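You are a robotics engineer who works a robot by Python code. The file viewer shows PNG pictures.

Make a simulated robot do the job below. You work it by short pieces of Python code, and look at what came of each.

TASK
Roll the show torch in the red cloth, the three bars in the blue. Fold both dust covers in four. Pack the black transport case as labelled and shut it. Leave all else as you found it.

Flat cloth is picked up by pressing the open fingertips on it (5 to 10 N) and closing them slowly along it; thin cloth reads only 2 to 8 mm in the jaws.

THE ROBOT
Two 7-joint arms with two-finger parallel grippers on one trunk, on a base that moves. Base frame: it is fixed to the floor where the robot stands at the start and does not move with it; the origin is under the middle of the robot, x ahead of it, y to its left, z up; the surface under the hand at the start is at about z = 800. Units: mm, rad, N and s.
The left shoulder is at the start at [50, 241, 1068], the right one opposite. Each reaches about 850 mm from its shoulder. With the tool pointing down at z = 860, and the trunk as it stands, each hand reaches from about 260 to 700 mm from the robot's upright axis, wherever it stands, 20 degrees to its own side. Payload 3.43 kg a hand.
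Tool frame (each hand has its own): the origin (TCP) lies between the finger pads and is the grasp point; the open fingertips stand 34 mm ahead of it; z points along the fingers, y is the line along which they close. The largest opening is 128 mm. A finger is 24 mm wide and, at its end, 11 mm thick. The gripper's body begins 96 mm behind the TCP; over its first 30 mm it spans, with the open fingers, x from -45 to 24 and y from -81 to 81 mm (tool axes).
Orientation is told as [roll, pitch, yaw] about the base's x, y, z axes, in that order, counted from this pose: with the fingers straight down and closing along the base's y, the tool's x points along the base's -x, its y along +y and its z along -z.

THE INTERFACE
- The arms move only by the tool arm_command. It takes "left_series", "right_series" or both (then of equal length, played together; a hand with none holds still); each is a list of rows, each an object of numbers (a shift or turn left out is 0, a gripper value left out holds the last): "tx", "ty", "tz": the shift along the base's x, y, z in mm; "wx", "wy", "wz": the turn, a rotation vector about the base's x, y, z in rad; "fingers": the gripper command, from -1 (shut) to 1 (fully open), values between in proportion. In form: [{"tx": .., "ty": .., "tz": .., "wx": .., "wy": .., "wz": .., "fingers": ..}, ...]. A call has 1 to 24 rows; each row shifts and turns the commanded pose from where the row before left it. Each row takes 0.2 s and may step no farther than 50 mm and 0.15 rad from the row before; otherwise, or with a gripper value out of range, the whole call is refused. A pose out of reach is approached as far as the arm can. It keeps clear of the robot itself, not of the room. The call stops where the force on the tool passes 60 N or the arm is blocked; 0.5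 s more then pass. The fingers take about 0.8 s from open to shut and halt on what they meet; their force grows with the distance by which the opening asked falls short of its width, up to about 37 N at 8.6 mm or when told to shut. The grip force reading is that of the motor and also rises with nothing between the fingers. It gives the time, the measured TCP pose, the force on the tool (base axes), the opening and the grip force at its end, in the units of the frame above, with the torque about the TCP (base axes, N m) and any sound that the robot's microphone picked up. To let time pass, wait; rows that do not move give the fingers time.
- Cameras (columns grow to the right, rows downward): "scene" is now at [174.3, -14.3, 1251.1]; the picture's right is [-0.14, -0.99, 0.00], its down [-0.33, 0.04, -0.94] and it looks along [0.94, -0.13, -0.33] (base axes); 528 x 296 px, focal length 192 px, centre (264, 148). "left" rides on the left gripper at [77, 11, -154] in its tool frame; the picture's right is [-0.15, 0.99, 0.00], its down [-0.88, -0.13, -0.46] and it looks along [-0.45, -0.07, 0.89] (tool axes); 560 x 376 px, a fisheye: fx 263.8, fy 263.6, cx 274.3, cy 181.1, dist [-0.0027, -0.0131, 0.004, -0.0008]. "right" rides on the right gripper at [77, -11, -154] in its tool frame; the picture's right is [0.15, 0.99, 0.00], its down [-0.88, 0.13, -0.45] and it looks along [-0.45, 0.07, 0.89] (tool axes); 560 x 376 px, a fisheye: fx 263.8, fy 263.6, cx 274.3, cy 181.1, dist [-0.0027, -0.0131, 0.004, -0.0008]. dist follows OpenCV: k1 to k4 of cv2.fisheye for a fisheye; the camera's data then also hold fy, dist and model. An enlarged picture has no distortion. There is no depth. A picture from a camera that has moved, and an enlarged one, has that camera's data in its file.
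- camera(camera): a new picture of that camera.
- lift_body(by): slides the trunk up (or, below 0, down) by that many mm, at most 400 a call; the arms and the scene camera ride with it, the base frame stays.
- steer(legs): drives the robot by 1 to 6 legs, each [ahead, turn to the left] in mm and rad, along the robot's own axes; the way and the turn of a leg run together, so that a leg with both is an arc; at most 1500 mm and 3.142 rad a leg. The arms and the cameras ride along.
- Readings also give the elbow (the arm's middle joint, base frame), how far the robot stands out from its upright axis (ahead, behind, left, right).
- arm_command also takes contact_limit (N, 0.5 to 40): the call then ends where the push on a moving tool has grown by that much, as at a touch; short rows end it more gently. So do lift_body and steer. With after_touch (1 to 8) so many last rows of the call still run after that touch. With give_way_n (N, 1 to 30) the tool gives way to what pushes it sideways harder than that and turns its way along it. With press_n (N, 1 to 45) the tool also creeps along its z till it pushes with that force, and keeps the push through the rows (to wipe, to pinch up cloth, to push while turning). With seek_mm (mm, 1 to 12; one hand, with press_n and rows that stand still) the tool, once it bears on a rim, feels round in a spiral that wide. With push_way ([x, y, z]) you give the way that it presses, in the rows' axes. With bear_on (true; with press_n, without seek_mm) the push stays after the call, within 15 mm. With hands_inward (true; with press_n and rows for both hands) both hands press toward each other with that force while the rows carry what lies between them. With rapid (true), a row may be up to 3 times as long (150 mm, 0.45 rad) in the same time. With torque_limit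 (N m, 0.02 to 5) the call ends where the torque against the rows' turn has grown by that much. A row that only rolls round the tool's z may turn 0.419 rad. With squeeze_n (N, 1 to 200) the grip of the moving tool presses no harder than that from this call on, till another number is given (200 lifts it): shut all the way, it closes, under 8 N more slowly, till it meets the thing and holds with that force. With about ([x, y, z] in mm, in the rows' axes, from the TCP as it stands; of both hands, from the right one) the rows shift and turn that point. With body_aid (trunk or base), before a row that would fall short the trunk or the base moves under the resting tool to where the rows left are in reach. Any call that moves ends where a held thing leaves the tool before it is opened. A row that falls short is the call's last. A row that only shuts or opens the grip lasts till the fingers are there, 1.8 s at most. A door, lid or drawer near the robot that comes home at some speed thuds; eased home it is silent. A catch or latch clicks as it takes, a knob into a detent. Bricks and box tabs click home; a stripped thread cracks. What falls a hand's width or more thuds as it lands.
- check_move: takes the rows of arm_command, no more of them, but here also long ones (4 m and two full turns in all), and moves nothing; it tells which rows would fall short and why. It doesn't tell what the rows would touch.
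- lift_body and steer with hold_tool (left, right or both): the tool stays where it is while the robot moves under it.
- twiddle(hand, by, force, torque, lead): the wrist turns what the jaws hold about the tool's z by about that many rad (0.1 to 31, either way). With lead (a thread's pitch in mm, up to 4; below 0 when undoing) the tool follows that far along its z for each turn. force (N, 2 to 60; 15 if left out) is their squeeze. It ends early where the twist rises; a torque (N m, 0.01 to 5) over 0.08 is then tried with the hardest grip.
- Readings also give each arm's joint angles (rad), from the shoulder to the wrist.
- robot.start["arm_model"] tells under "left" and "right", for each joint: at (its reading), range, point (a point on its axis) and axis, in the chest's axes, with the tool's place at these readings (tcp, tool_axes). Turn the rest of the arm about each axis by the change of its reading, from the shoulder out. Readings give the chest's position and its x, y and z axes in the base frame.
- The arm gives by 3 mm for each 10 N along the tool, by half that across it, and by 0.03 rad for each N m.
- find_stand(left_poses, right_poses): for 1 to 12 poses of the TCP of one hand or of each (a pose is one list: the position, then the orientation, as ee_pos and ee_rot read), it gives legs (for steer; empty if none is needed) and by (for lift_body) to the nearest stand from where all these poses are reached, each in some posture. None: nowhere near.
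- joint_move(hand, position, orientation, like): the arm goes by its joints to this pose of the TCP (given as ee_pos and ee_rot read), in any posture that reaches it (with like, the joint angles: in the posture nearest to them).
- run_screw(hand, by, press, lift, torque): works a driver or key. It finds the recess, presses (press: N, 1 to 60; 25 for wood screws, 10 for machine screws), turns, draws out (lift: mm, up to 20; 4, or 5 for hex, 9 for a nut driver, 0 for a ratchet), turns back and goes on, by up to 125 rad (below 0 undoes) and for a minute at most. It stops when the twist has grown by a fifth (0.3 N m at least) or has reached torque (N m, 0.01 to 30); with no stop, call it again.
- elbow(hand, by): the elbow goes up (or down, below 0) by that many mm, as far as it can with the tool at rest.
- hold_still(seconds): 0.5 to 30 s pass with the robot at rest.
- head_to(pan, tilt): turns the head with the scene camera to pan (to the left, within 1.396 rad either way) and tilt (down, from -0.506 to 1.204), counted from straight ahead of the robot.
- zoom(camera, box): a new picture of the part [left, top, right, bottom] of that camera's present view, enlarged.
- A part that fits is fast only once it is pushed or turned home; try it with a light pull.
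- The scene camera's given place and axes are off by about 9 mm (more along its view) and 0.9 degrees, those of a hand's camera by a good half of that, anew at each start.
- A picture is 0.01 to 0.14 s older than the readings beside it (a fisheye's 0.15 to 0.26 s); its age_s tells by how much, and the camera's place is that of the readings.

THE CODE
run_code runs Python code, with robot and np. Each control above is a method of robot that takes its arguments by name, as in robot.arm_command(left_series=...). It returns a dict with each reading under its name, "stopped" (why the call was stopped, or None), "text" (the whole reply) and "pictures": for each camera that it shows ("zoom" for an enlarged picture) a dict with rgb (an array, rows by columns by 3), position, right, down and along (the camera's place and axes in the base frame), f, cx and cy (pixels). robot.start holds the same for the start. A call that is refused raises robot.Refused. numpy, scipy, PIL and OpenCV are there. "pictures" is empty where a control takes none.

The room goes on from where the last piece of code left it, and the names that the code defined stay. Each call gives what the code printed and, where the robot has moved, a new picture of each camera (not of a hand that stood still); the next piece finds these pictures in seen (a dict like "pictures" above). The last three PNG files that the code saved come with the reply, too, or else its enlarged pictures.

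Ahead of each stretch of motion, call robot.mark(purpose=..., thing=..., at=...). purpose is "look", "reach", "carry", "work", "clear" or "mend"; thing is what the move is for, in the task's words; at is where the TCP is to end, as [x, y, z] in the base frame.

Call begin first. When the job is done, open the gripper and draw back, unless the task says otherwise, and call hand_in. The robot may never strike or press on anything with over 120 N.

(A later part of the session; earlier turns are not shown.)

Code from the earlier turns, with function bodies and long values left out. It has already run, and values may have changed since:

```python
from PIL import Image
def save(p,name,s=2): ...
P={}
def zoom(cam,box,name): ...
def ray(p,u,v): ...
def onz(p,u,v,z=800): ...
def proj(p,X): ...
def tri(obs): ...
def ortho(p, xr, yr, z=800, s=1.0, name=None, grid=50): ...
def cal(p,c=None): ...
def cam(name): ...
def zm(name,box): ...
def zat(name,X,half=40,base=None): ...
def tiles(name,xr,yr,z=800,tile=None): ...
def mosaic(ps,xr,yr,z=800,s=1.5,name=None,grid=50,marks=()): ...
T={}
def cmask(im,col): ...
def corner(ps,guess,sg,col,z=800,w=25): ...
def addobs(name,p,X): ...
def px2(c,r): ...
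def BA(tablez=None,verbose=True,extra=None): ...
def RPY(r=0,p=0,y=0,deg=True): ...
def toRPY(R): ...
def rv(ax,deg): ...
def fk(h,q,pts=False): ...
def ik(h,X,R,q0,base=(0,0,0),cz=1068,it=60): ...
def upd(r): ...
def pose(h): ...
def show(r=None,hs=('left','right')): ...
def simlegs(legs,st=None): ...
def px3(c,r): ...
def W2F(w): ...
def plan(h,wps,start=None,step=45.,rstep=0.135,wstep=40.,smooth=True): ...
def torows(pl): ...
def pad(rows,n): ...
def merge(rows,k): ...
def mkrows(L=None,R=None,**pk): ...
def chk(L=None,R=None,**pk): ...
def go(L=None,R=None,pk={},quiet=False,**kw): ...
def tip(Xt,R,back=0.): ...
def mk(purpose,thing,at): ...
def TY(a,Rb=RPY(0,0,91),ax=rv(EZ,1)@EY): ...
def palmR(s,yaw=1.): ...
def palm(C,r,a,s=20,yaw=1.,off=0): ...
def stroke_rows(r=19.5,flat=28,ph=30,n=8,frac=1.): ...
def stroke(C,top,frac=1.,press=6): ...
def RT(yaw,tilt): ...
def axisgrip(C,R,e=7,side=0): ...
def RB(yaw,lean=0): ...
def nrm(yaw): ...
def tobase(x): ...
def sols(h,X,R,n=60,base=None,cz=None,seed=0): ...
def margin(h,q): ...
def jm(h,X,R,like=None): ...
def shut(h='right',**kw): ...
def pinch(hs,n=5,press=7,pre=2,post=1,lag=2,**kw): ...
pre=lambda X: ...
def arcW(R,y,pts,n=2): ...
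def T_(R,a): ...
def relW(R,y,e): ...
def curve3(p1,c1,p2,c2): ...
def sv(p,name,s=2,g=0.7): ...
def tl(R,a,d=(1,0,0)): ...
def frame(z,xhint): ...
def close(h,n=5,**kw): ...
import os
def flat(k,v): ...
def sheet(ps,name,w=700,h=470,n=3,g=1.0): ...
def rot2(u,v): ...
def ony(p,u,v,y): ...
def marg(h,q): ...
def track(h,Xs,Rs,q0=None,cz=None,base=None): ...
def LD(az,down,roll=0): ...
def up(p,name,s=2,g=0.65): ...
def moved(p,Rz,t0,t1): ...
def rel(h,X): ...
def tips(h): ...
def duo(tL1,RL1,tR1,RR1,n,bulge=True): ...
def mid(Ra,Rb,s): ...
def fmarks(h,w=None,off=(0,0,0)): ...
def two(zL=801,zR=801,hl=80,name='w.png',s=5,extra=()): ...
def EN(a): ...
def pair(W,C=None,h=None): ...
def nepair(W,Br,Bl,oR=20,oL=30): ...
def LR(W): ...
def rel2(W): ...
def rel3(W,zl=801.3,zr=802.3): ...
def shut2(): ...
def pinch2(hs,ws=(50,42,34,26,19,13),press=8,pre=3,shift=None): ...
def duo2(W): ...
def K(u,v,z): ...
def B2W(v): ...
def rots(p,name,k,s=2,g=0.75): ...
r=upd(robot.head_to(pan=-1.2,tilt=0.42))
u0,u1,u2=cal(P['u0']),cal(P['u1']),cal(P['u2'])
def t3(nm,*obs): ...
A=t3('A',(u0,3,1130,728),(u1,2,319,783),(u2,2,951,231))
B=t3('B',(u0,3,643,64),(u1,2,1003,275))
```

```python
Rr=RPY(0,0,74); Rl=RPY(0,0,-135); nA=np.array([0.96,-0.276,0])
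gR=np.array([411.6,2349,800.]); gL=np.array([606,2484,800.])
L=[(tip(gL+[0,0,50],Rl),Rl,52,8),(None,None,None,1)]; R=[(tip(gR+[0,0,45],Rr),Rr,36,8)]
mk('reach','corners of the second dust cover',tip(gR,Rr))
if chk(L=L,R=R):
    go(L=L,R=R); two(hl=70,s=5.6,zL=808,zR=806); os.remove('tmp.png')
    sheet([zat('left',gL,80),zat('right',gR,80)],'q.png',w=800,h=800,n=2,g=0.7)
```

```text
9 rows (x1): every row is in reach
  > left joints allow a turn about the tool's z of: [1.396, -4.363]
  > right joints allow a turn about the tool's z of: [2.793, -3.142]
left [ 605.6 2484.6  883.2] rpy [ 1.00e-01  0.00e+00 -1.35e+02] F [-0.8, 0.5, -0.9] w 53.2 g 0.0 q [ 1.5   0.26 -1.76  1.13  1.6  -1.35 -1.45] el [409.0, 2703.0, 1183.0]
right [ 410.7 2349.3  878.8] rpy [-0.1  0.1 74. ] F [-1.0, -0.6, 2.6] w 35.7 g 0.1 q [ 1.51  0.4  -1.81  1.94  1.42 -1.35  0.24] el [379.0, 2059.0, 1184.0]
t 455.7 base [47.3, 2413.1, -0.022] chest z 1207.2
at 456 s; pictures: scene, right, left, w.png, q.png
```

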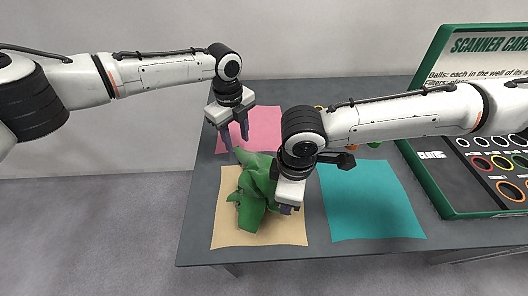

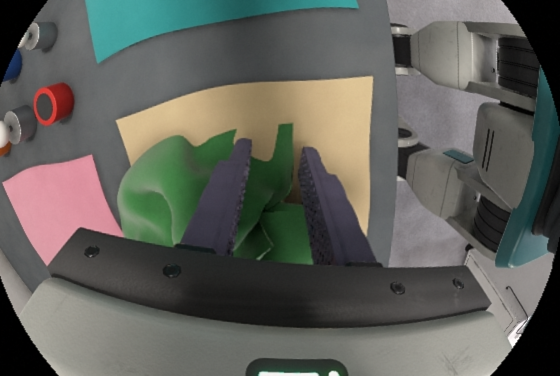

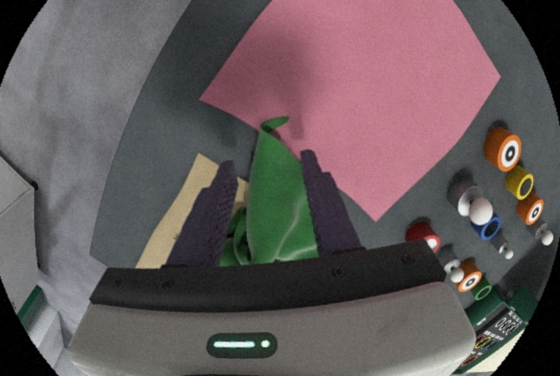

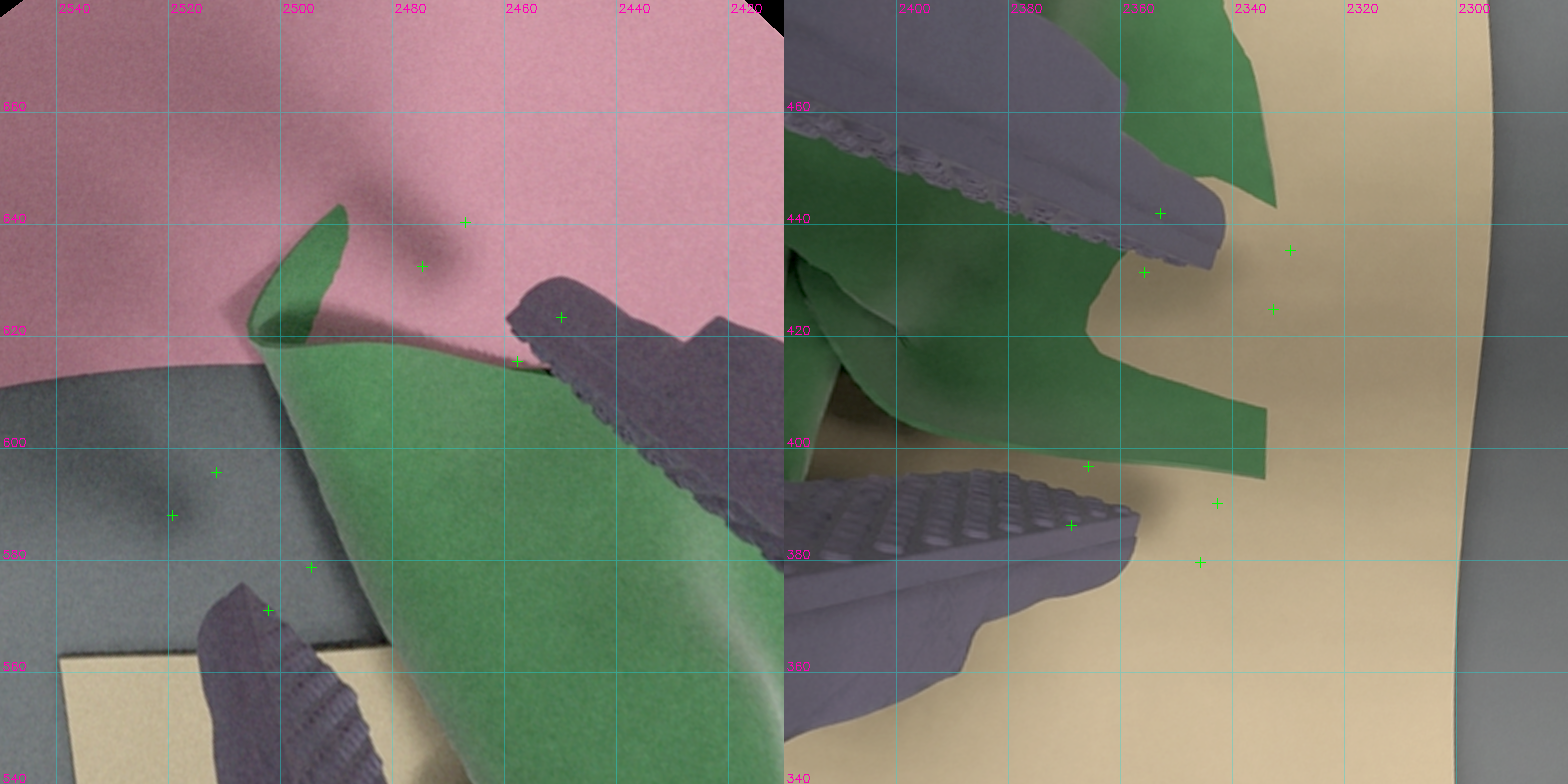

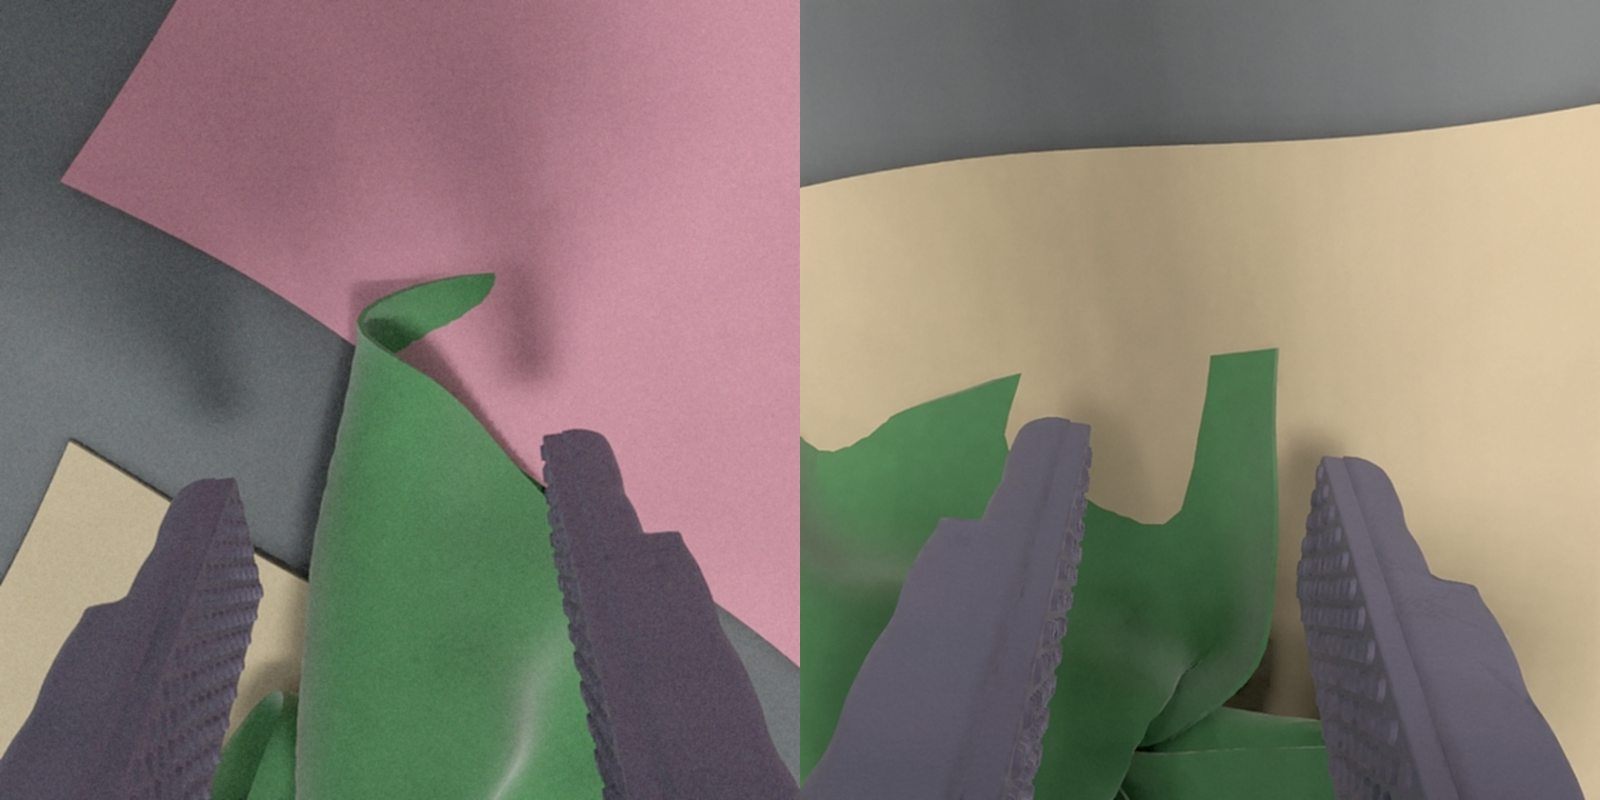

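```python
Rr=RPY(0,0,83); nA=np.array([0.993,-0.122,0]); gR=np.array([408.5,2349,801.2]); gL=np.array([607,2485,803.5])
L=[(tip(gL+[0,0,15],Rl),Rl,52,2),(tip(gL,Rl),Rl,52,2),(tip(gL+[0,0,.2],Rl),Rl,38,1),(tip(gL,Rl),Rl,26,1),(tip(gL+[0,0,.2],Rl),Rl,14,1),(tip(gL,Rl),Rl,0,1)]
R=[(tip(gR+[0,0,15],Rr),Rr,36,2),(tip(gR,Rr),Rr,36,2),(tip(gR+1*nA,Rr),Rr,28,1),(tip(gR+4*nA,Rr),Rr,20,1),(tip(gR+8*nA,Rr),Rr,13,1),(tip(gR+12*nA,Rr),Rr,0,1)]
go(L=L,R=R); shut2()
sheet([zat('left',gL,70),zat('right',gR,70)],'q.png',w=800,h=800,n=2,g=0.7)
```

```text
> left joints allow a turn about the tool's z of: [1.396, -4.363]
  > right joints allow a turn about the tool's z of: [3.316, -2.967]
left [ 606.9 2484.3  839.2] rpy [ 1.00e-01 -1.00e-01 -1.35e+02] F [-2.0, 0.2, 1.5] w 6.5 g 5.2 q [ 1.44  0.22 -1.8   1.05  1.59 -1.28 -1.48] el [408.0, 2692.0, 1161.0]
right [ 417.9 2347.9  837.5] rpy [ 0.3 -0.4 83.1] F [-7.0, 0.7, 7.9] w 4.6 g 9.7 q [ 1.44  0.39 -1.87  1.86  1.36 -1.27  0.04] el [378.0, 2063.0, 1165.0]
t 457.5 base [47.2, 2413.1, -0.022] chest z 1207.2
  > left joints allow a turn about the tool's z of: [1.396, -4.363]
  > right joints allow a turn about the tool's z of: [3.316, -2.967]
left [ 606.9 2484.3  839.2] rpy [ 1.00e-01 -1.00e-01 -1.35e+02] F [-1.9, 0.2, 1.4] w 6.5 g 5.6 q [ 1.44  0.22 -1.8   1.05  1.59 -1.28 -1.48] el [408.0, 2692.0, 1161.0]
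right [ 417.9 2347.9  837.5] rpy [ 0.3 -0.4 83.1] F [-7.0, 0.6, 7.8] w 4.6 g 8.8 q [ 1.44  0.39 -1.87  1.86  1.36 -1.27  0.04] el [378.0, 2063.0, 1165.0]
t 457.8 base [47.3, 2413.1, -0.022] chest z 1207.2
at 458 s; pictures: scene, right, left, q.png
```

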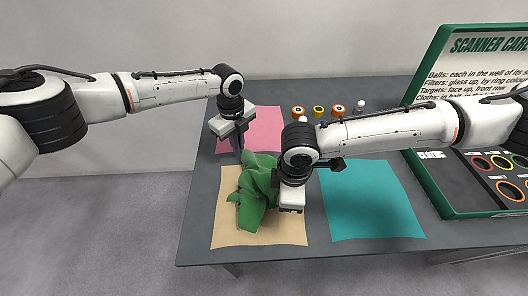

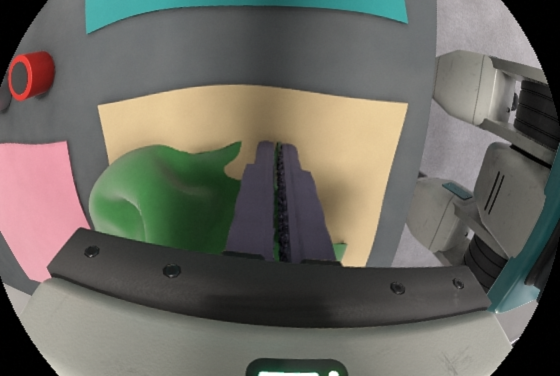

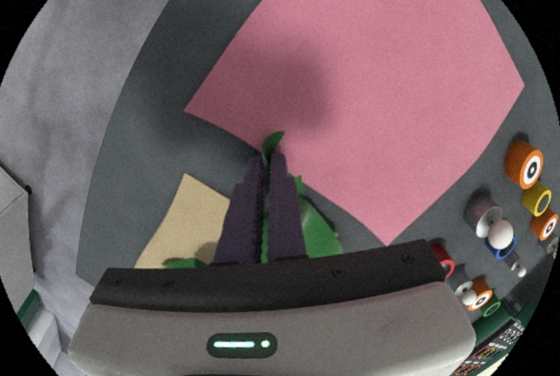

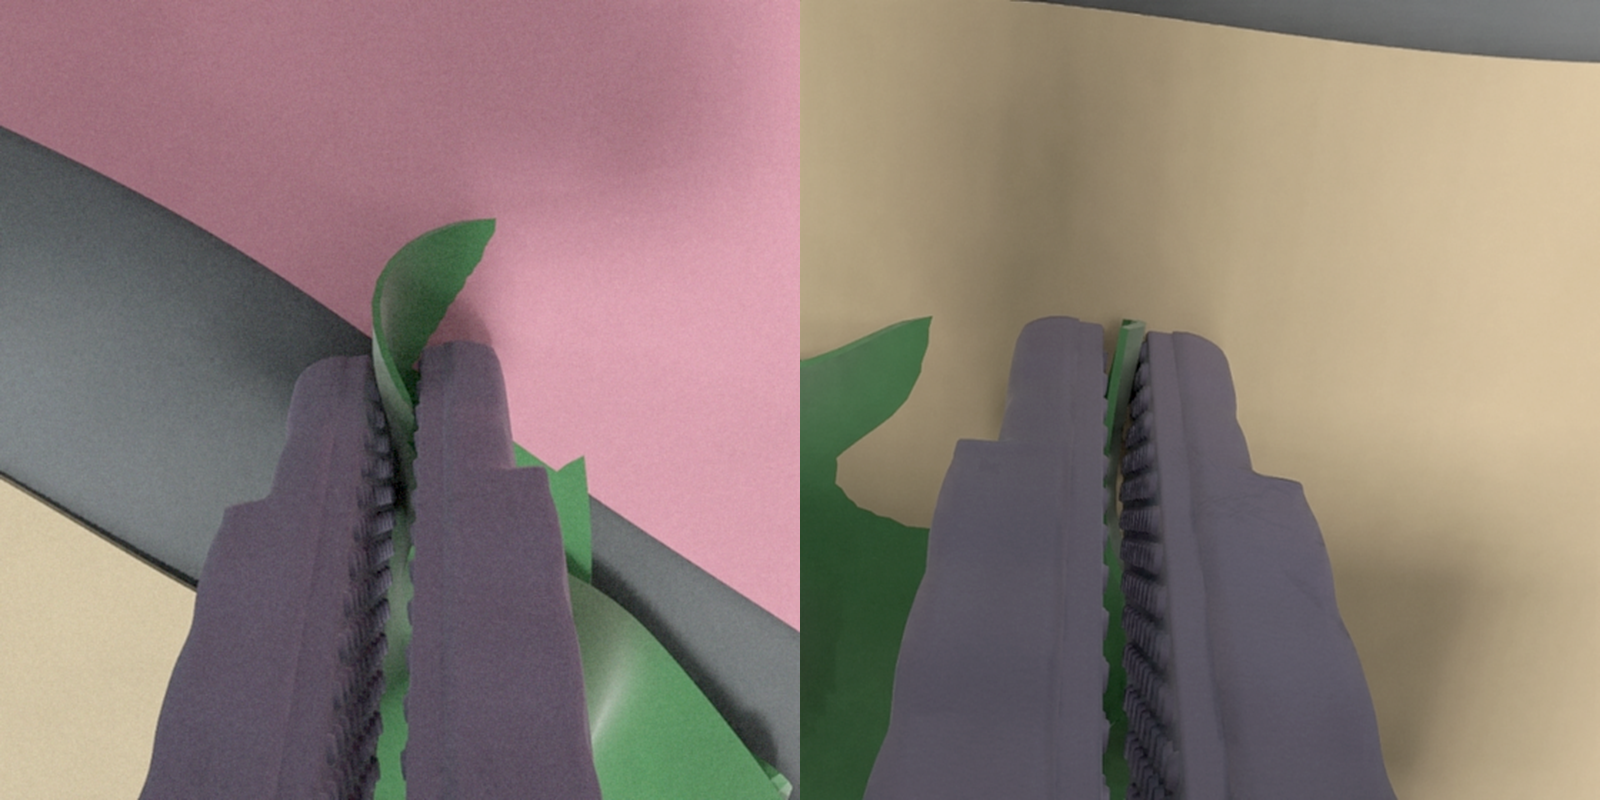

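```python
rowsR=[dict(fingers=-1,tz=3.0,tx=-2.),dict(fingers=-1,tz=2.5)]; rowsL=[dict(fingers=-1,tz=2.0),dict(fingers=-1,tz=2.0)]
r=upd(robot.arm_command(left_series=rowsL,right_series=rowsR,squeeze_n=200)); show(r)
sheet([zat('left',gL,70),zat('right',gR,70)],'q.png',w=800,h=800,n=2,g=0.7)
```

```text
> left joints allow a turn about the tool's z of: [1.396, -4.363]
  > right joints allow a turn about the tool's z of: [3.316, -2.967]
left [ 608.3 2482.9  844.6] rpy [   0.4    0.  -135. ] F [1.3, -0.5, 2.5] w 2.7 g 37.1 q [ 1.44  0.22 -1.8   1.06  1.59 -1.28 -1.48] el [408.0, 2694.0, 1164.0]
right [ 419.4 2347.1  841.4] rpy [-0.1 -0.4 82.9] F [-0.1, 1.5, 2.6] w 1.9 g 37.1 q [ 1.45  0.39 -1.87  1.87  1.36 -1.28  0.05] el [378.0, 2062.0, 1167.0]
t 459.0 base [47.4, 2413.1, -0.022] chest z 1207.2
at 459 s; pictures: scene, right, left, q.png
```

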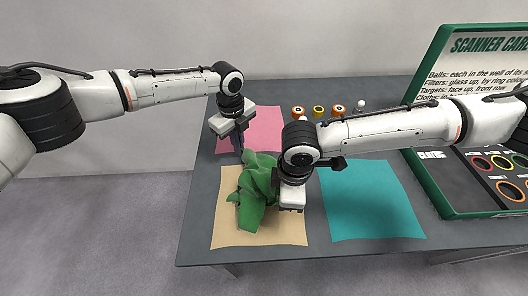

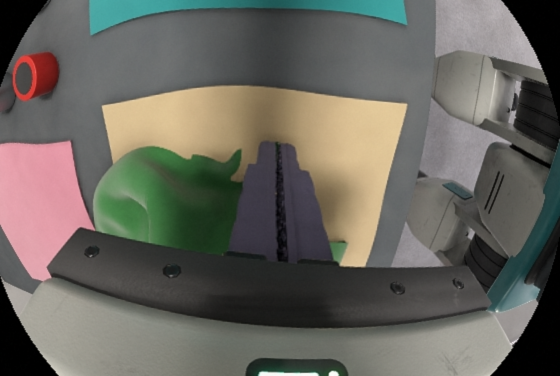

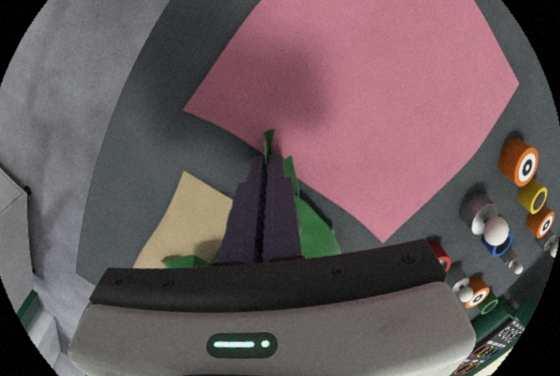

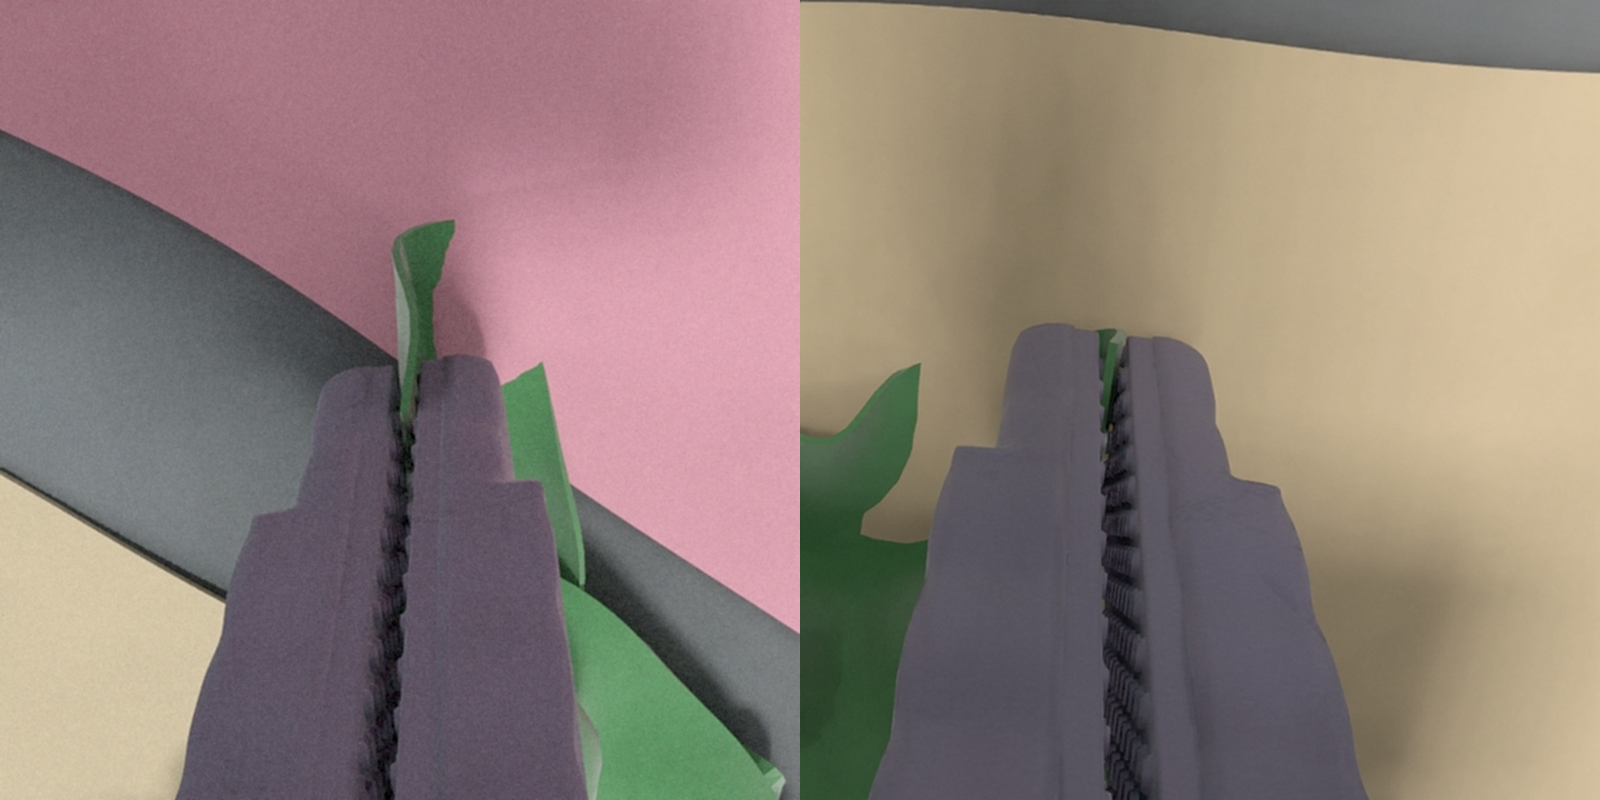

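```python
tL,tR=tips('left'),tips('right')
mk('carry','second dust cover',tip(tL+[0,0,90],Rl))
go(L=[(tip(tL+[-8,5,90],Rl),Rl,None,4)],R=[(tip(tR+[4,0,90],Rr),Rr,None,4)])
T['g2']=tiles('scene',(280,800),(2150,2650)); mosaic(T['g2'],(270,830),(2130,2690),z=801,name='v.png',s=2);
```

```text
> left joints allow a turn about the tool's z of: [1.571, -4.363]
  > right joints allow a turn about the tool's z of: [2.967, -2.967]
left [ 599.3 2489.4  932.6] rpy [  -0.3    0.  -135. ] F [0.5, 1.6, -0.2] w 2.3 g 37.0 q [ 1.6   0.3  -1.75  1.21  1.66 -1.42 -1.42] el [408.0, 2715.0, 1212.0]
right [ 422.6 2347.5  930.7] rpy [ 0.1  0.2 82.9] F [-0.9, -0.1, 0.7] w 1.9 g 37.3 q [ 1.61  0.41 -1.75  1.93  1.55 -1.41  0.04] el [378.0, 2055.0, 1216.0]
t 460.3 base [47.3, 2413.1, -0.022] chest z 1207.2
at 460 s; pictures: scene, right, left, v.png
```

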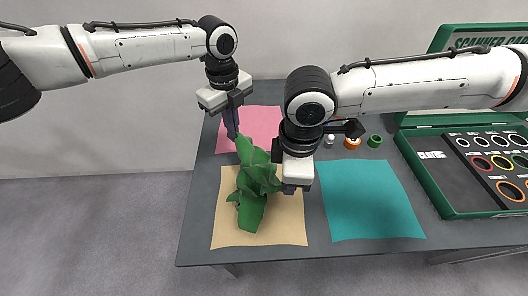

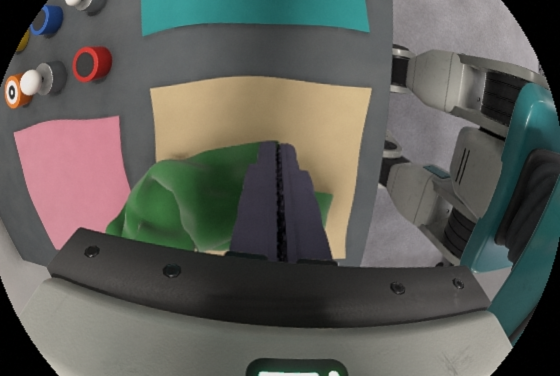

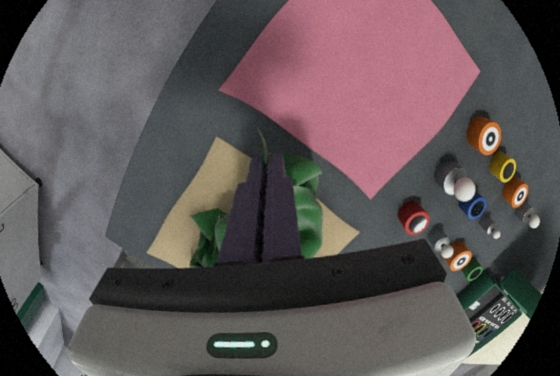

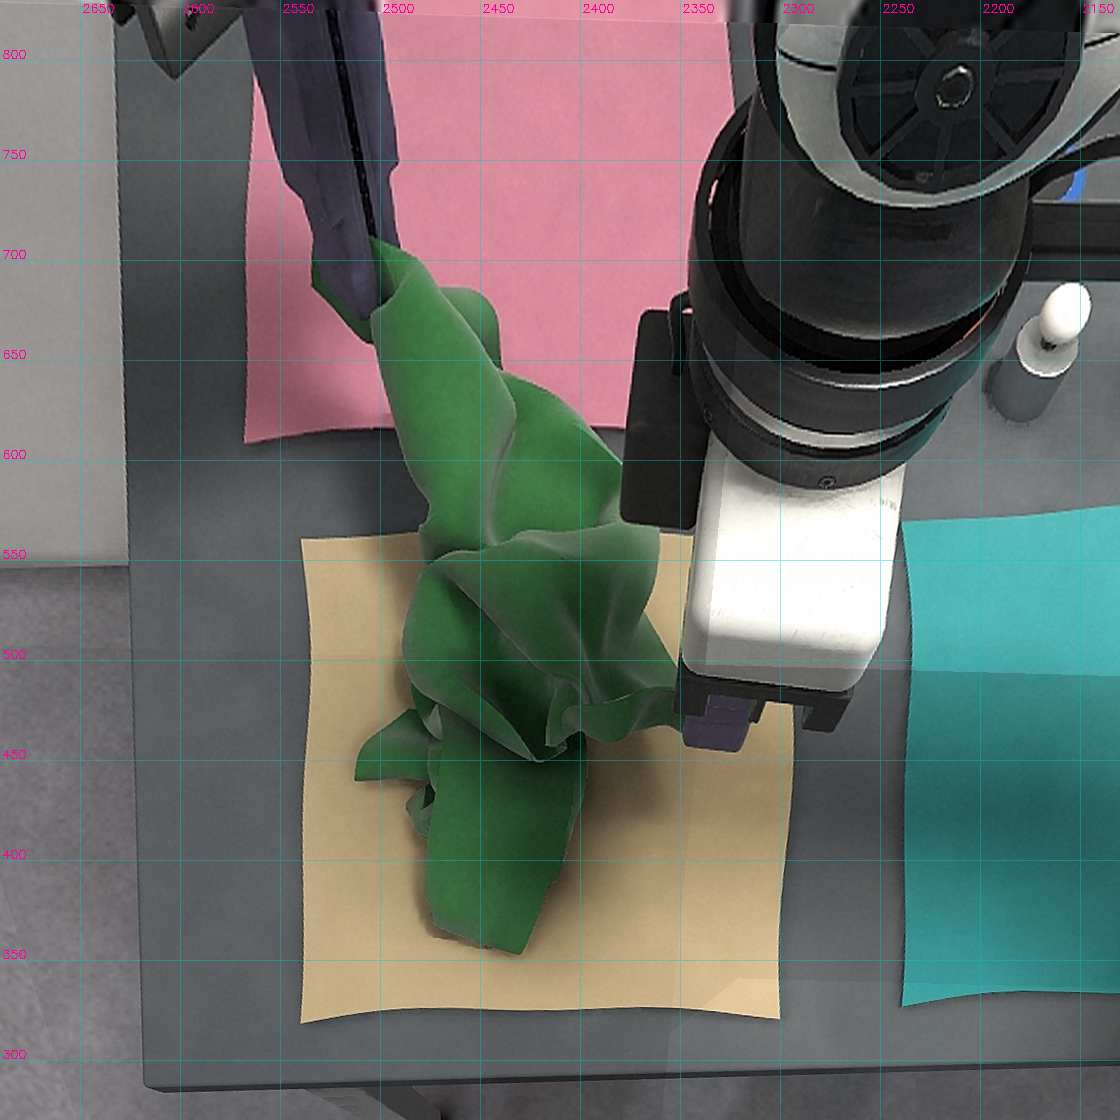

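```python
Rr1=tl(RPY(0,0,0),30,(0,1,0)); Rl1=tl(RPY(0,0,-100),10,(0,-1,0))
RLa,RRa=pose('left')[1],pose('right')[1]
Wl=[([560,2520,1020],0.3,4),([510,2550,1130],0.65,4),([470,2565,1235],1,4)]; Wr=[([435,2320,1020],0.3,4),([450,2290,1130],0.65,4),([460,2265,1235],1,4)]
L=[(tip(x,mid(RLa,Rl1,s)),mid(RLa,Rl1,s),None,k) for x,s,k in Wl]+[(None,None,None,2)]; R=[(tip(x,mid(RRa,Rr1,s)),mid(RRa,Rr1,s),None,k) for x,s,k in Wr]
mk('carry','second dust cover',L[2][0])
if chk(L=L,R=R):
    go(L=L,R=R); P['x0']=cam('scene'); sv(P['x0'],'x0.png',3,0.7)
```

```text
14 rows (x1): every row is in reach
  > left joints allow a turn about the tool's z of: [2.269, -4.189]
  > right joints allow a turn about the tool's z of: [2.443, -4.189]
left [ 469.5 2570.6 1268.3] rpy [   1.7   -9.7 -100.4] F [0.0, 0.7, -2.1] w 2.3 g 36.6 q [ 2.22  0.68 -1.54  1.51  2.19 -1.87 -0.72] el [310.0, 2825.0, 1363.0]
right [ 460.  2247.7 1264.7] rpy [30.2  0.   0. ] F [-0.3, -0.2, 0.9] w 1.9 g 36.9 q [ 2.07  0.84 -1.41  1.6   2.3  -1.66  0.96] el [276.0, 1946.0, 1317.0]
t 463.6 base [47.3, 2413.1, -0.022] chest z 1207.8
at 464 s; pictures: scene, right, left, x0.png
```

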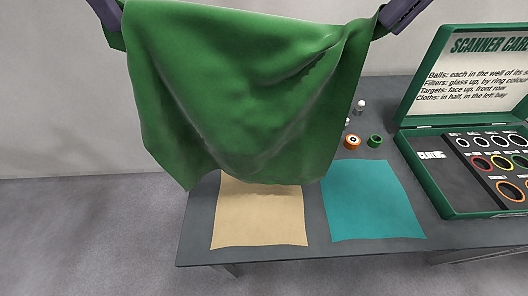

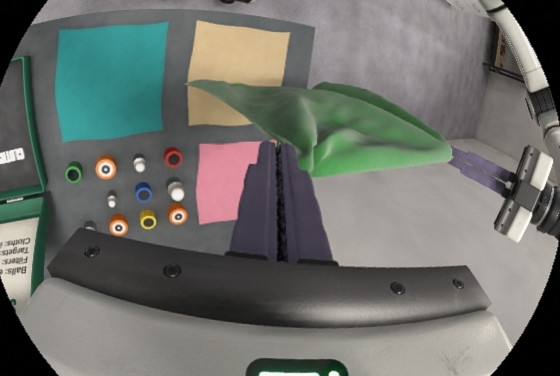

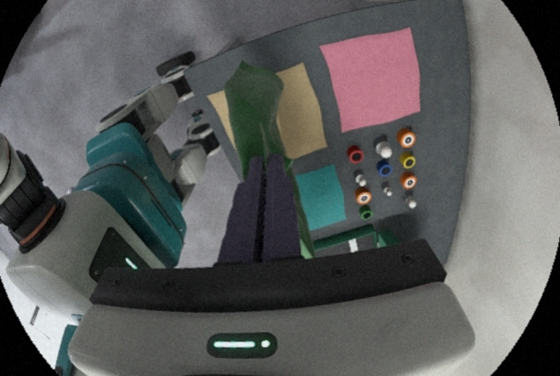

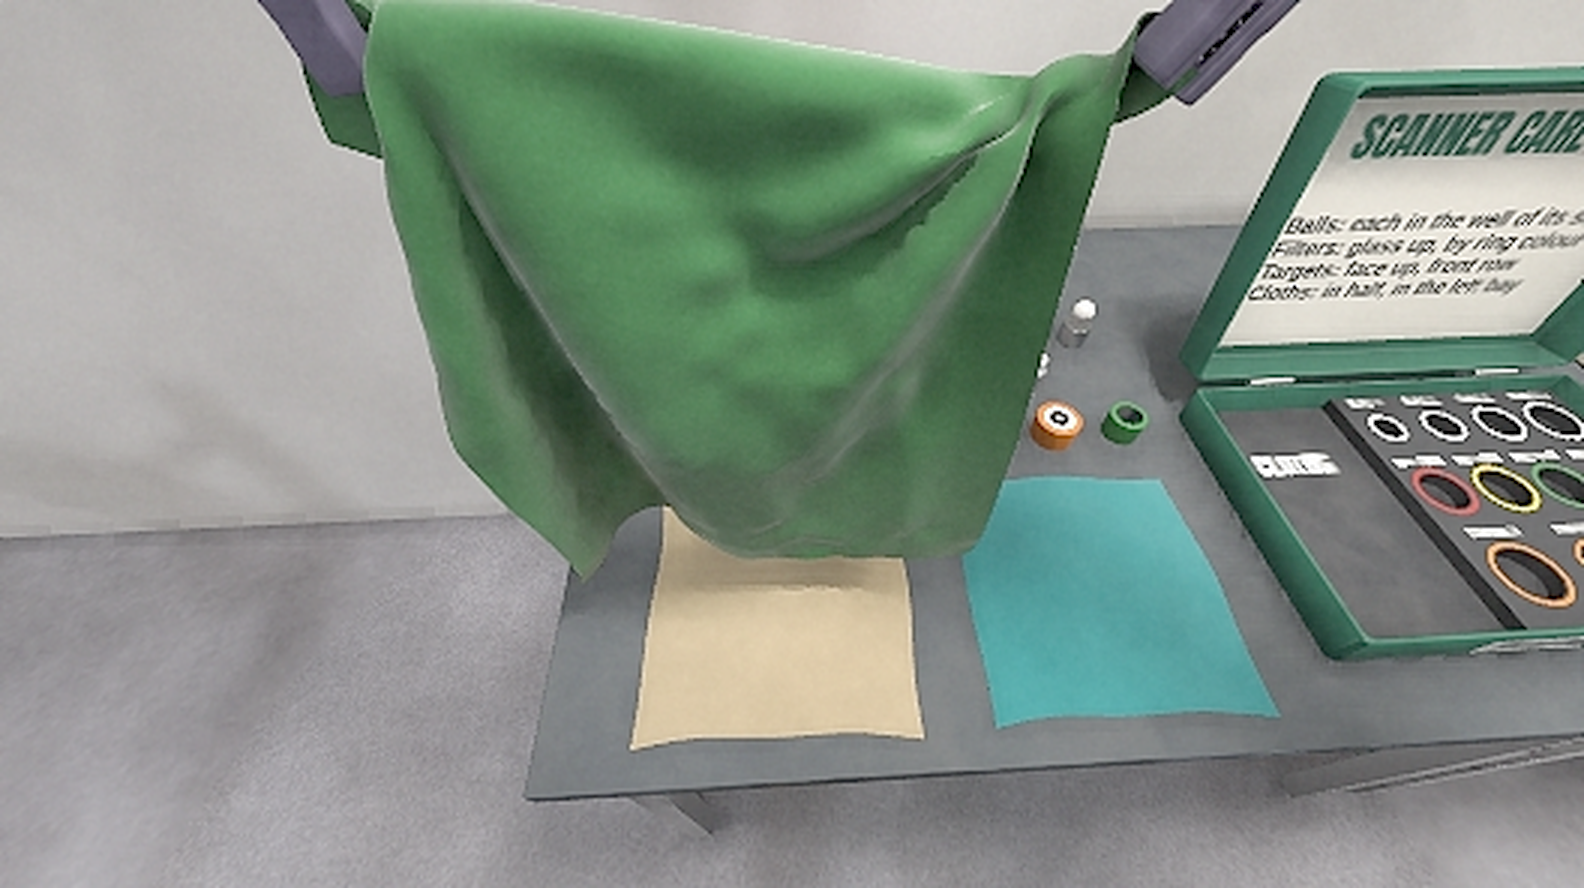

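```python
P['x1']=zm('right',[260,20,520,280]); P['x2']=zm('left',[190,40,350,200]); P['x3']=zm('scene',[80,0,200,68]); P['x4']=zm('scene',[320,0,440,68])
sv(P['x1'],'x1.png',2,0.7); sv(P['x2'],'x2.png',2,0.6); sheet([P['x3'],P['x4']],'x3.png',w=900,h=505,n=2,g=0.7)
s0=cal(P['x0']); r0=cal(cam('right')); l0=cal(cam('left'))
print(tri([(s0,583/3,582/3),(l0,243,61)]),tri([(s0,970/3,550/3),(r0,186,82)]))
```

```text
(array([ 439.73267776, 2591.34968947,  851.70582844]), [4.3, 4.3]) (array([ 443.25358018, 2264.24921609,  902.57412463]), [5.8, 5.8])
at 468 s; pictures: x1.png, x2.png, x3.png
```

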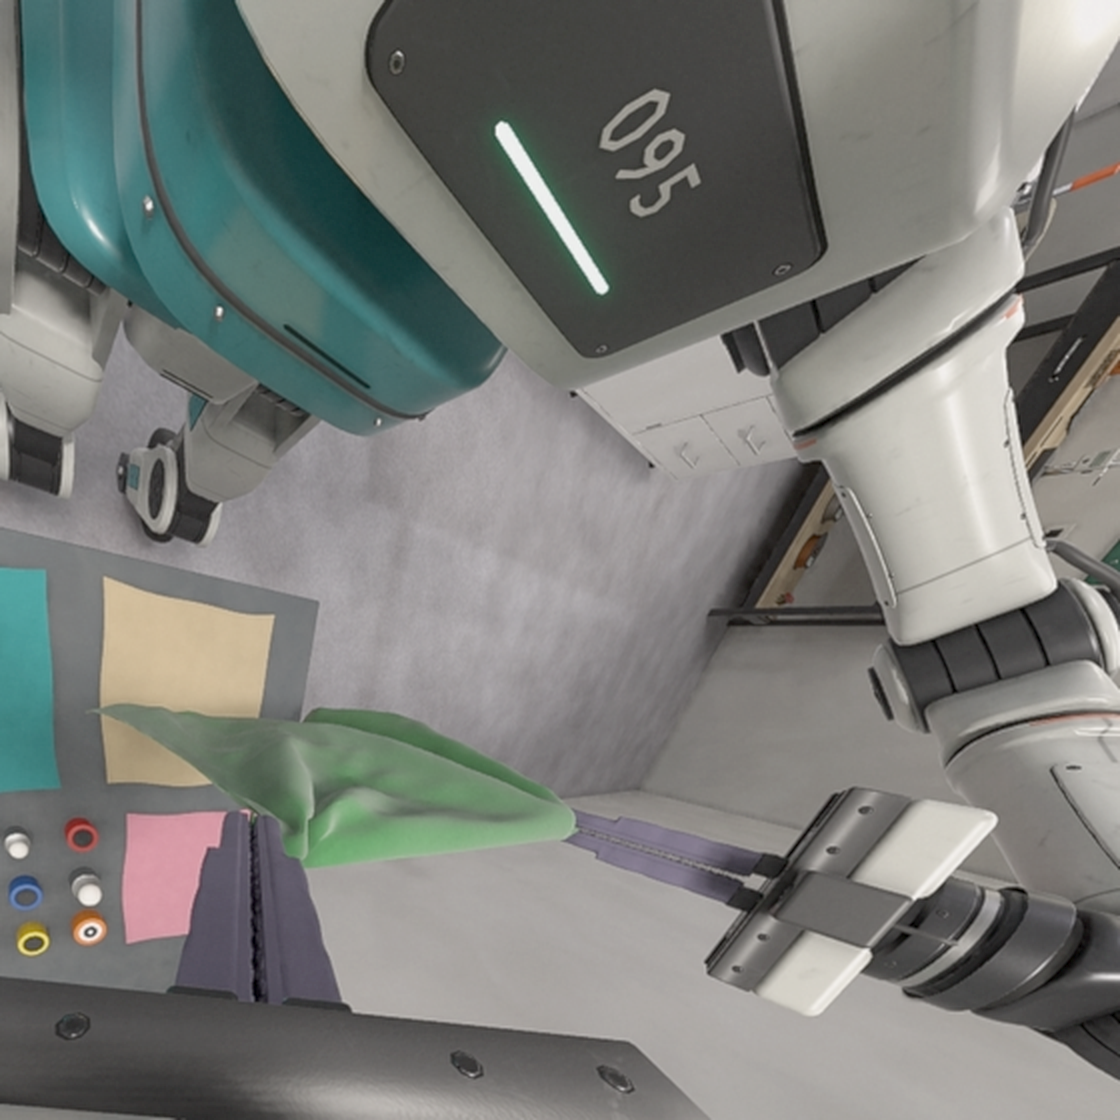

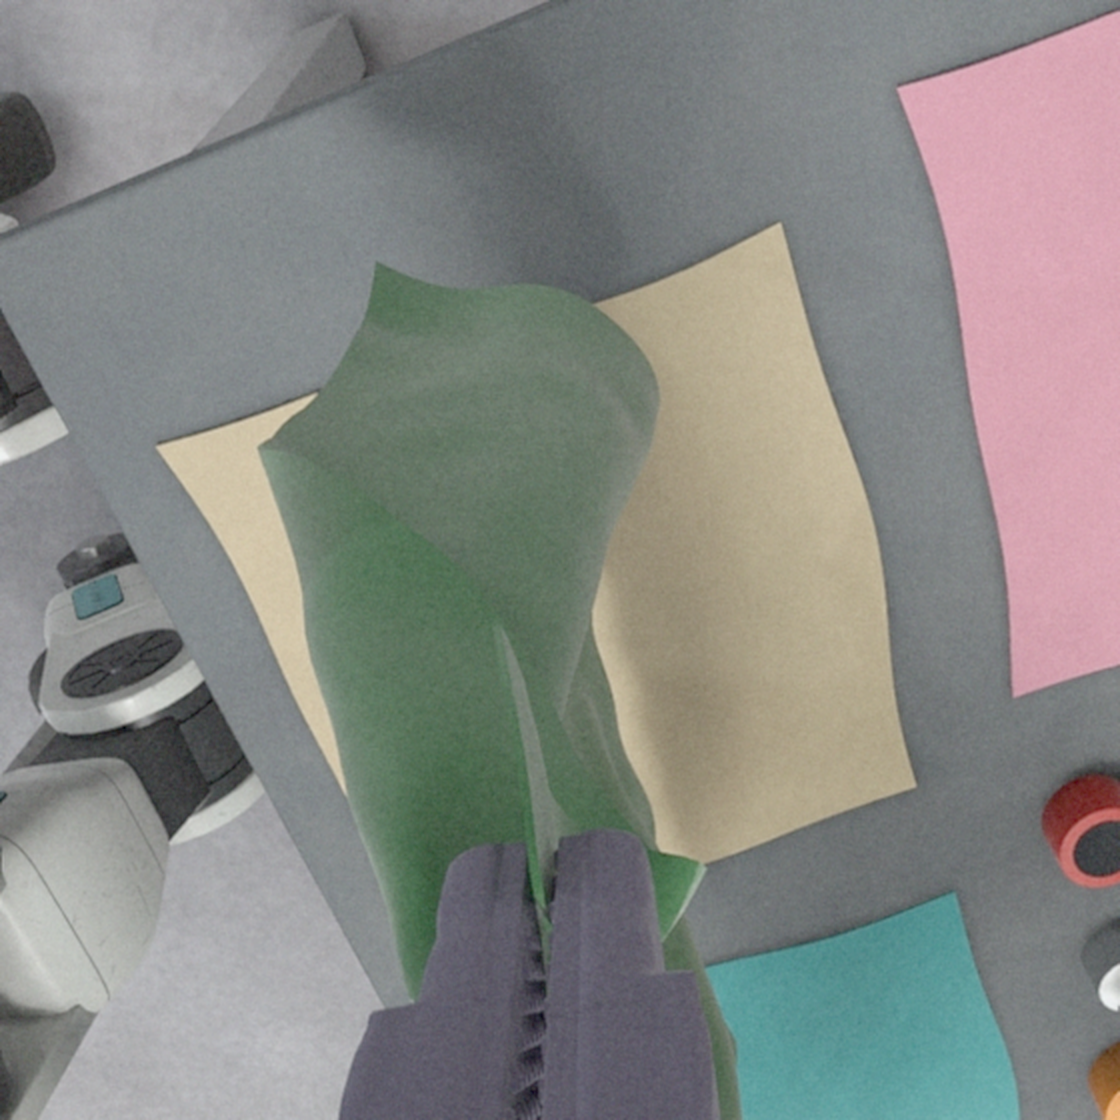

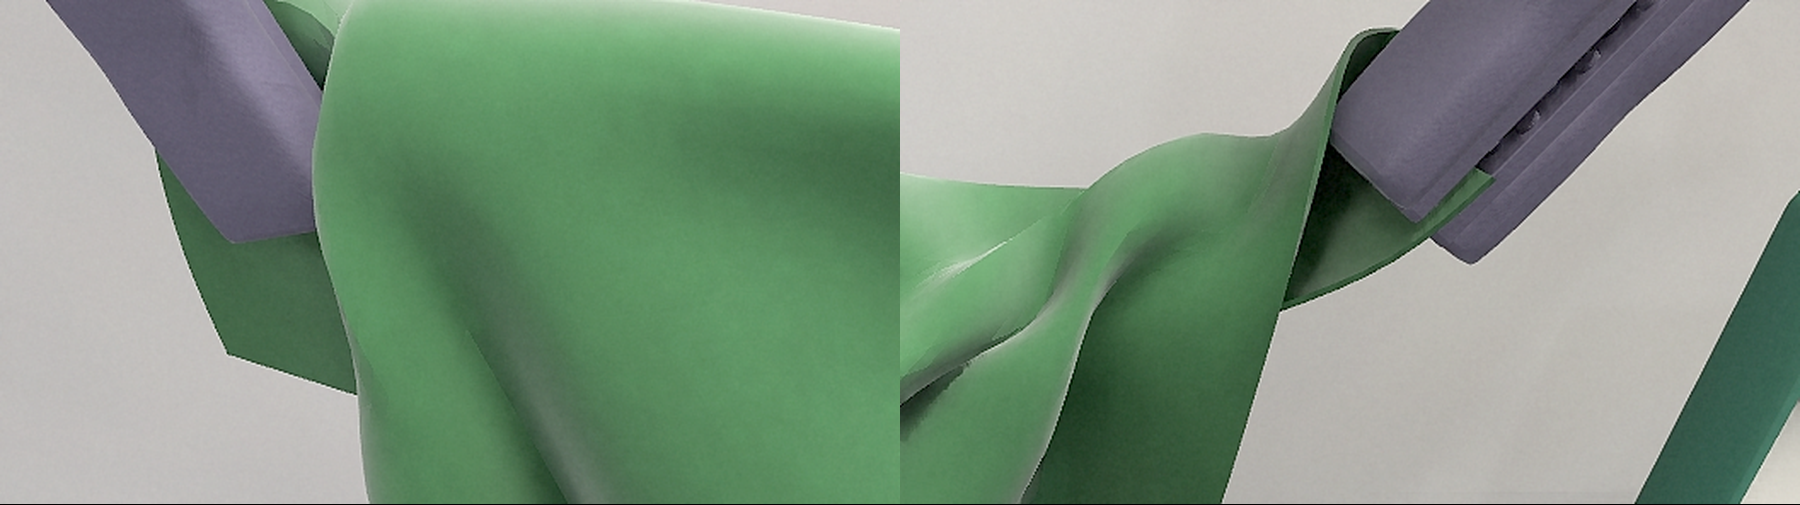

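```python
def RRy(y): return tl(RPY(0,0,y),30,(0,1,0))
Rl1=tl(RPY(0,0,-90),10,(0,-1,0))
R=[(tip([460,2260,1237],RRy(55)),RRy(55),None),(tip([460,2252,1239],RRy(110)),RRy(110),None),(tip([460,2244,1240],RRy(160)),RRy(160),None),(None,None,None,2)]
L=[(tip([465,2586,1240],Rl1),Rl1,None,22)]
mk('work','spread the second dust cover',R[2][0])
if chk(L=L,R=R):
    go(L=L,R=R); upd(robot.head_to(pan=0,tilt=0.7)); P['x0']=cam('scene'); sv(P['x0'],'x0.png',3,0.7)
    sheet([zm('left',[170,20,370,220]),zm('right',[150,20,400,270])],'q.png',w=800,h=800,n=2,g=0.65)
```

```text
25 rows (x2): every row is in reach
  > left joints allow a turn about the tool's z of: [2.443, -4.014]
  > right joints allow a turn about the tool's z of: [5.061, -1.222]
left [ 465.3 2586.6 1272.4] rpy [ -0.2 -10.9 -89.9] F [-0.5, -16.3, -1.2] w 2.3 g 37.5 q [ 2.24  0.72 -1.55  1.52  2.21 -1.88 -0.56] el [300.0, 2837.0, 1361.0]
right [ 460.5 2234.  1269.8] rpy [-29.6 -10.  163.1] F [0.3, 16.1, 2.5] w 1.9 g 37.0 q [ 1.81  0.8  -1.02  1.57  2.15 -1.83 -1.76] el [302.0, 1953.0, 1272.0]
t 473.3 base [47.3, 2413.1, -0.022] chest z 1207.3
at 475 s; pictures: scene, right, left, x0.png, q.png
```

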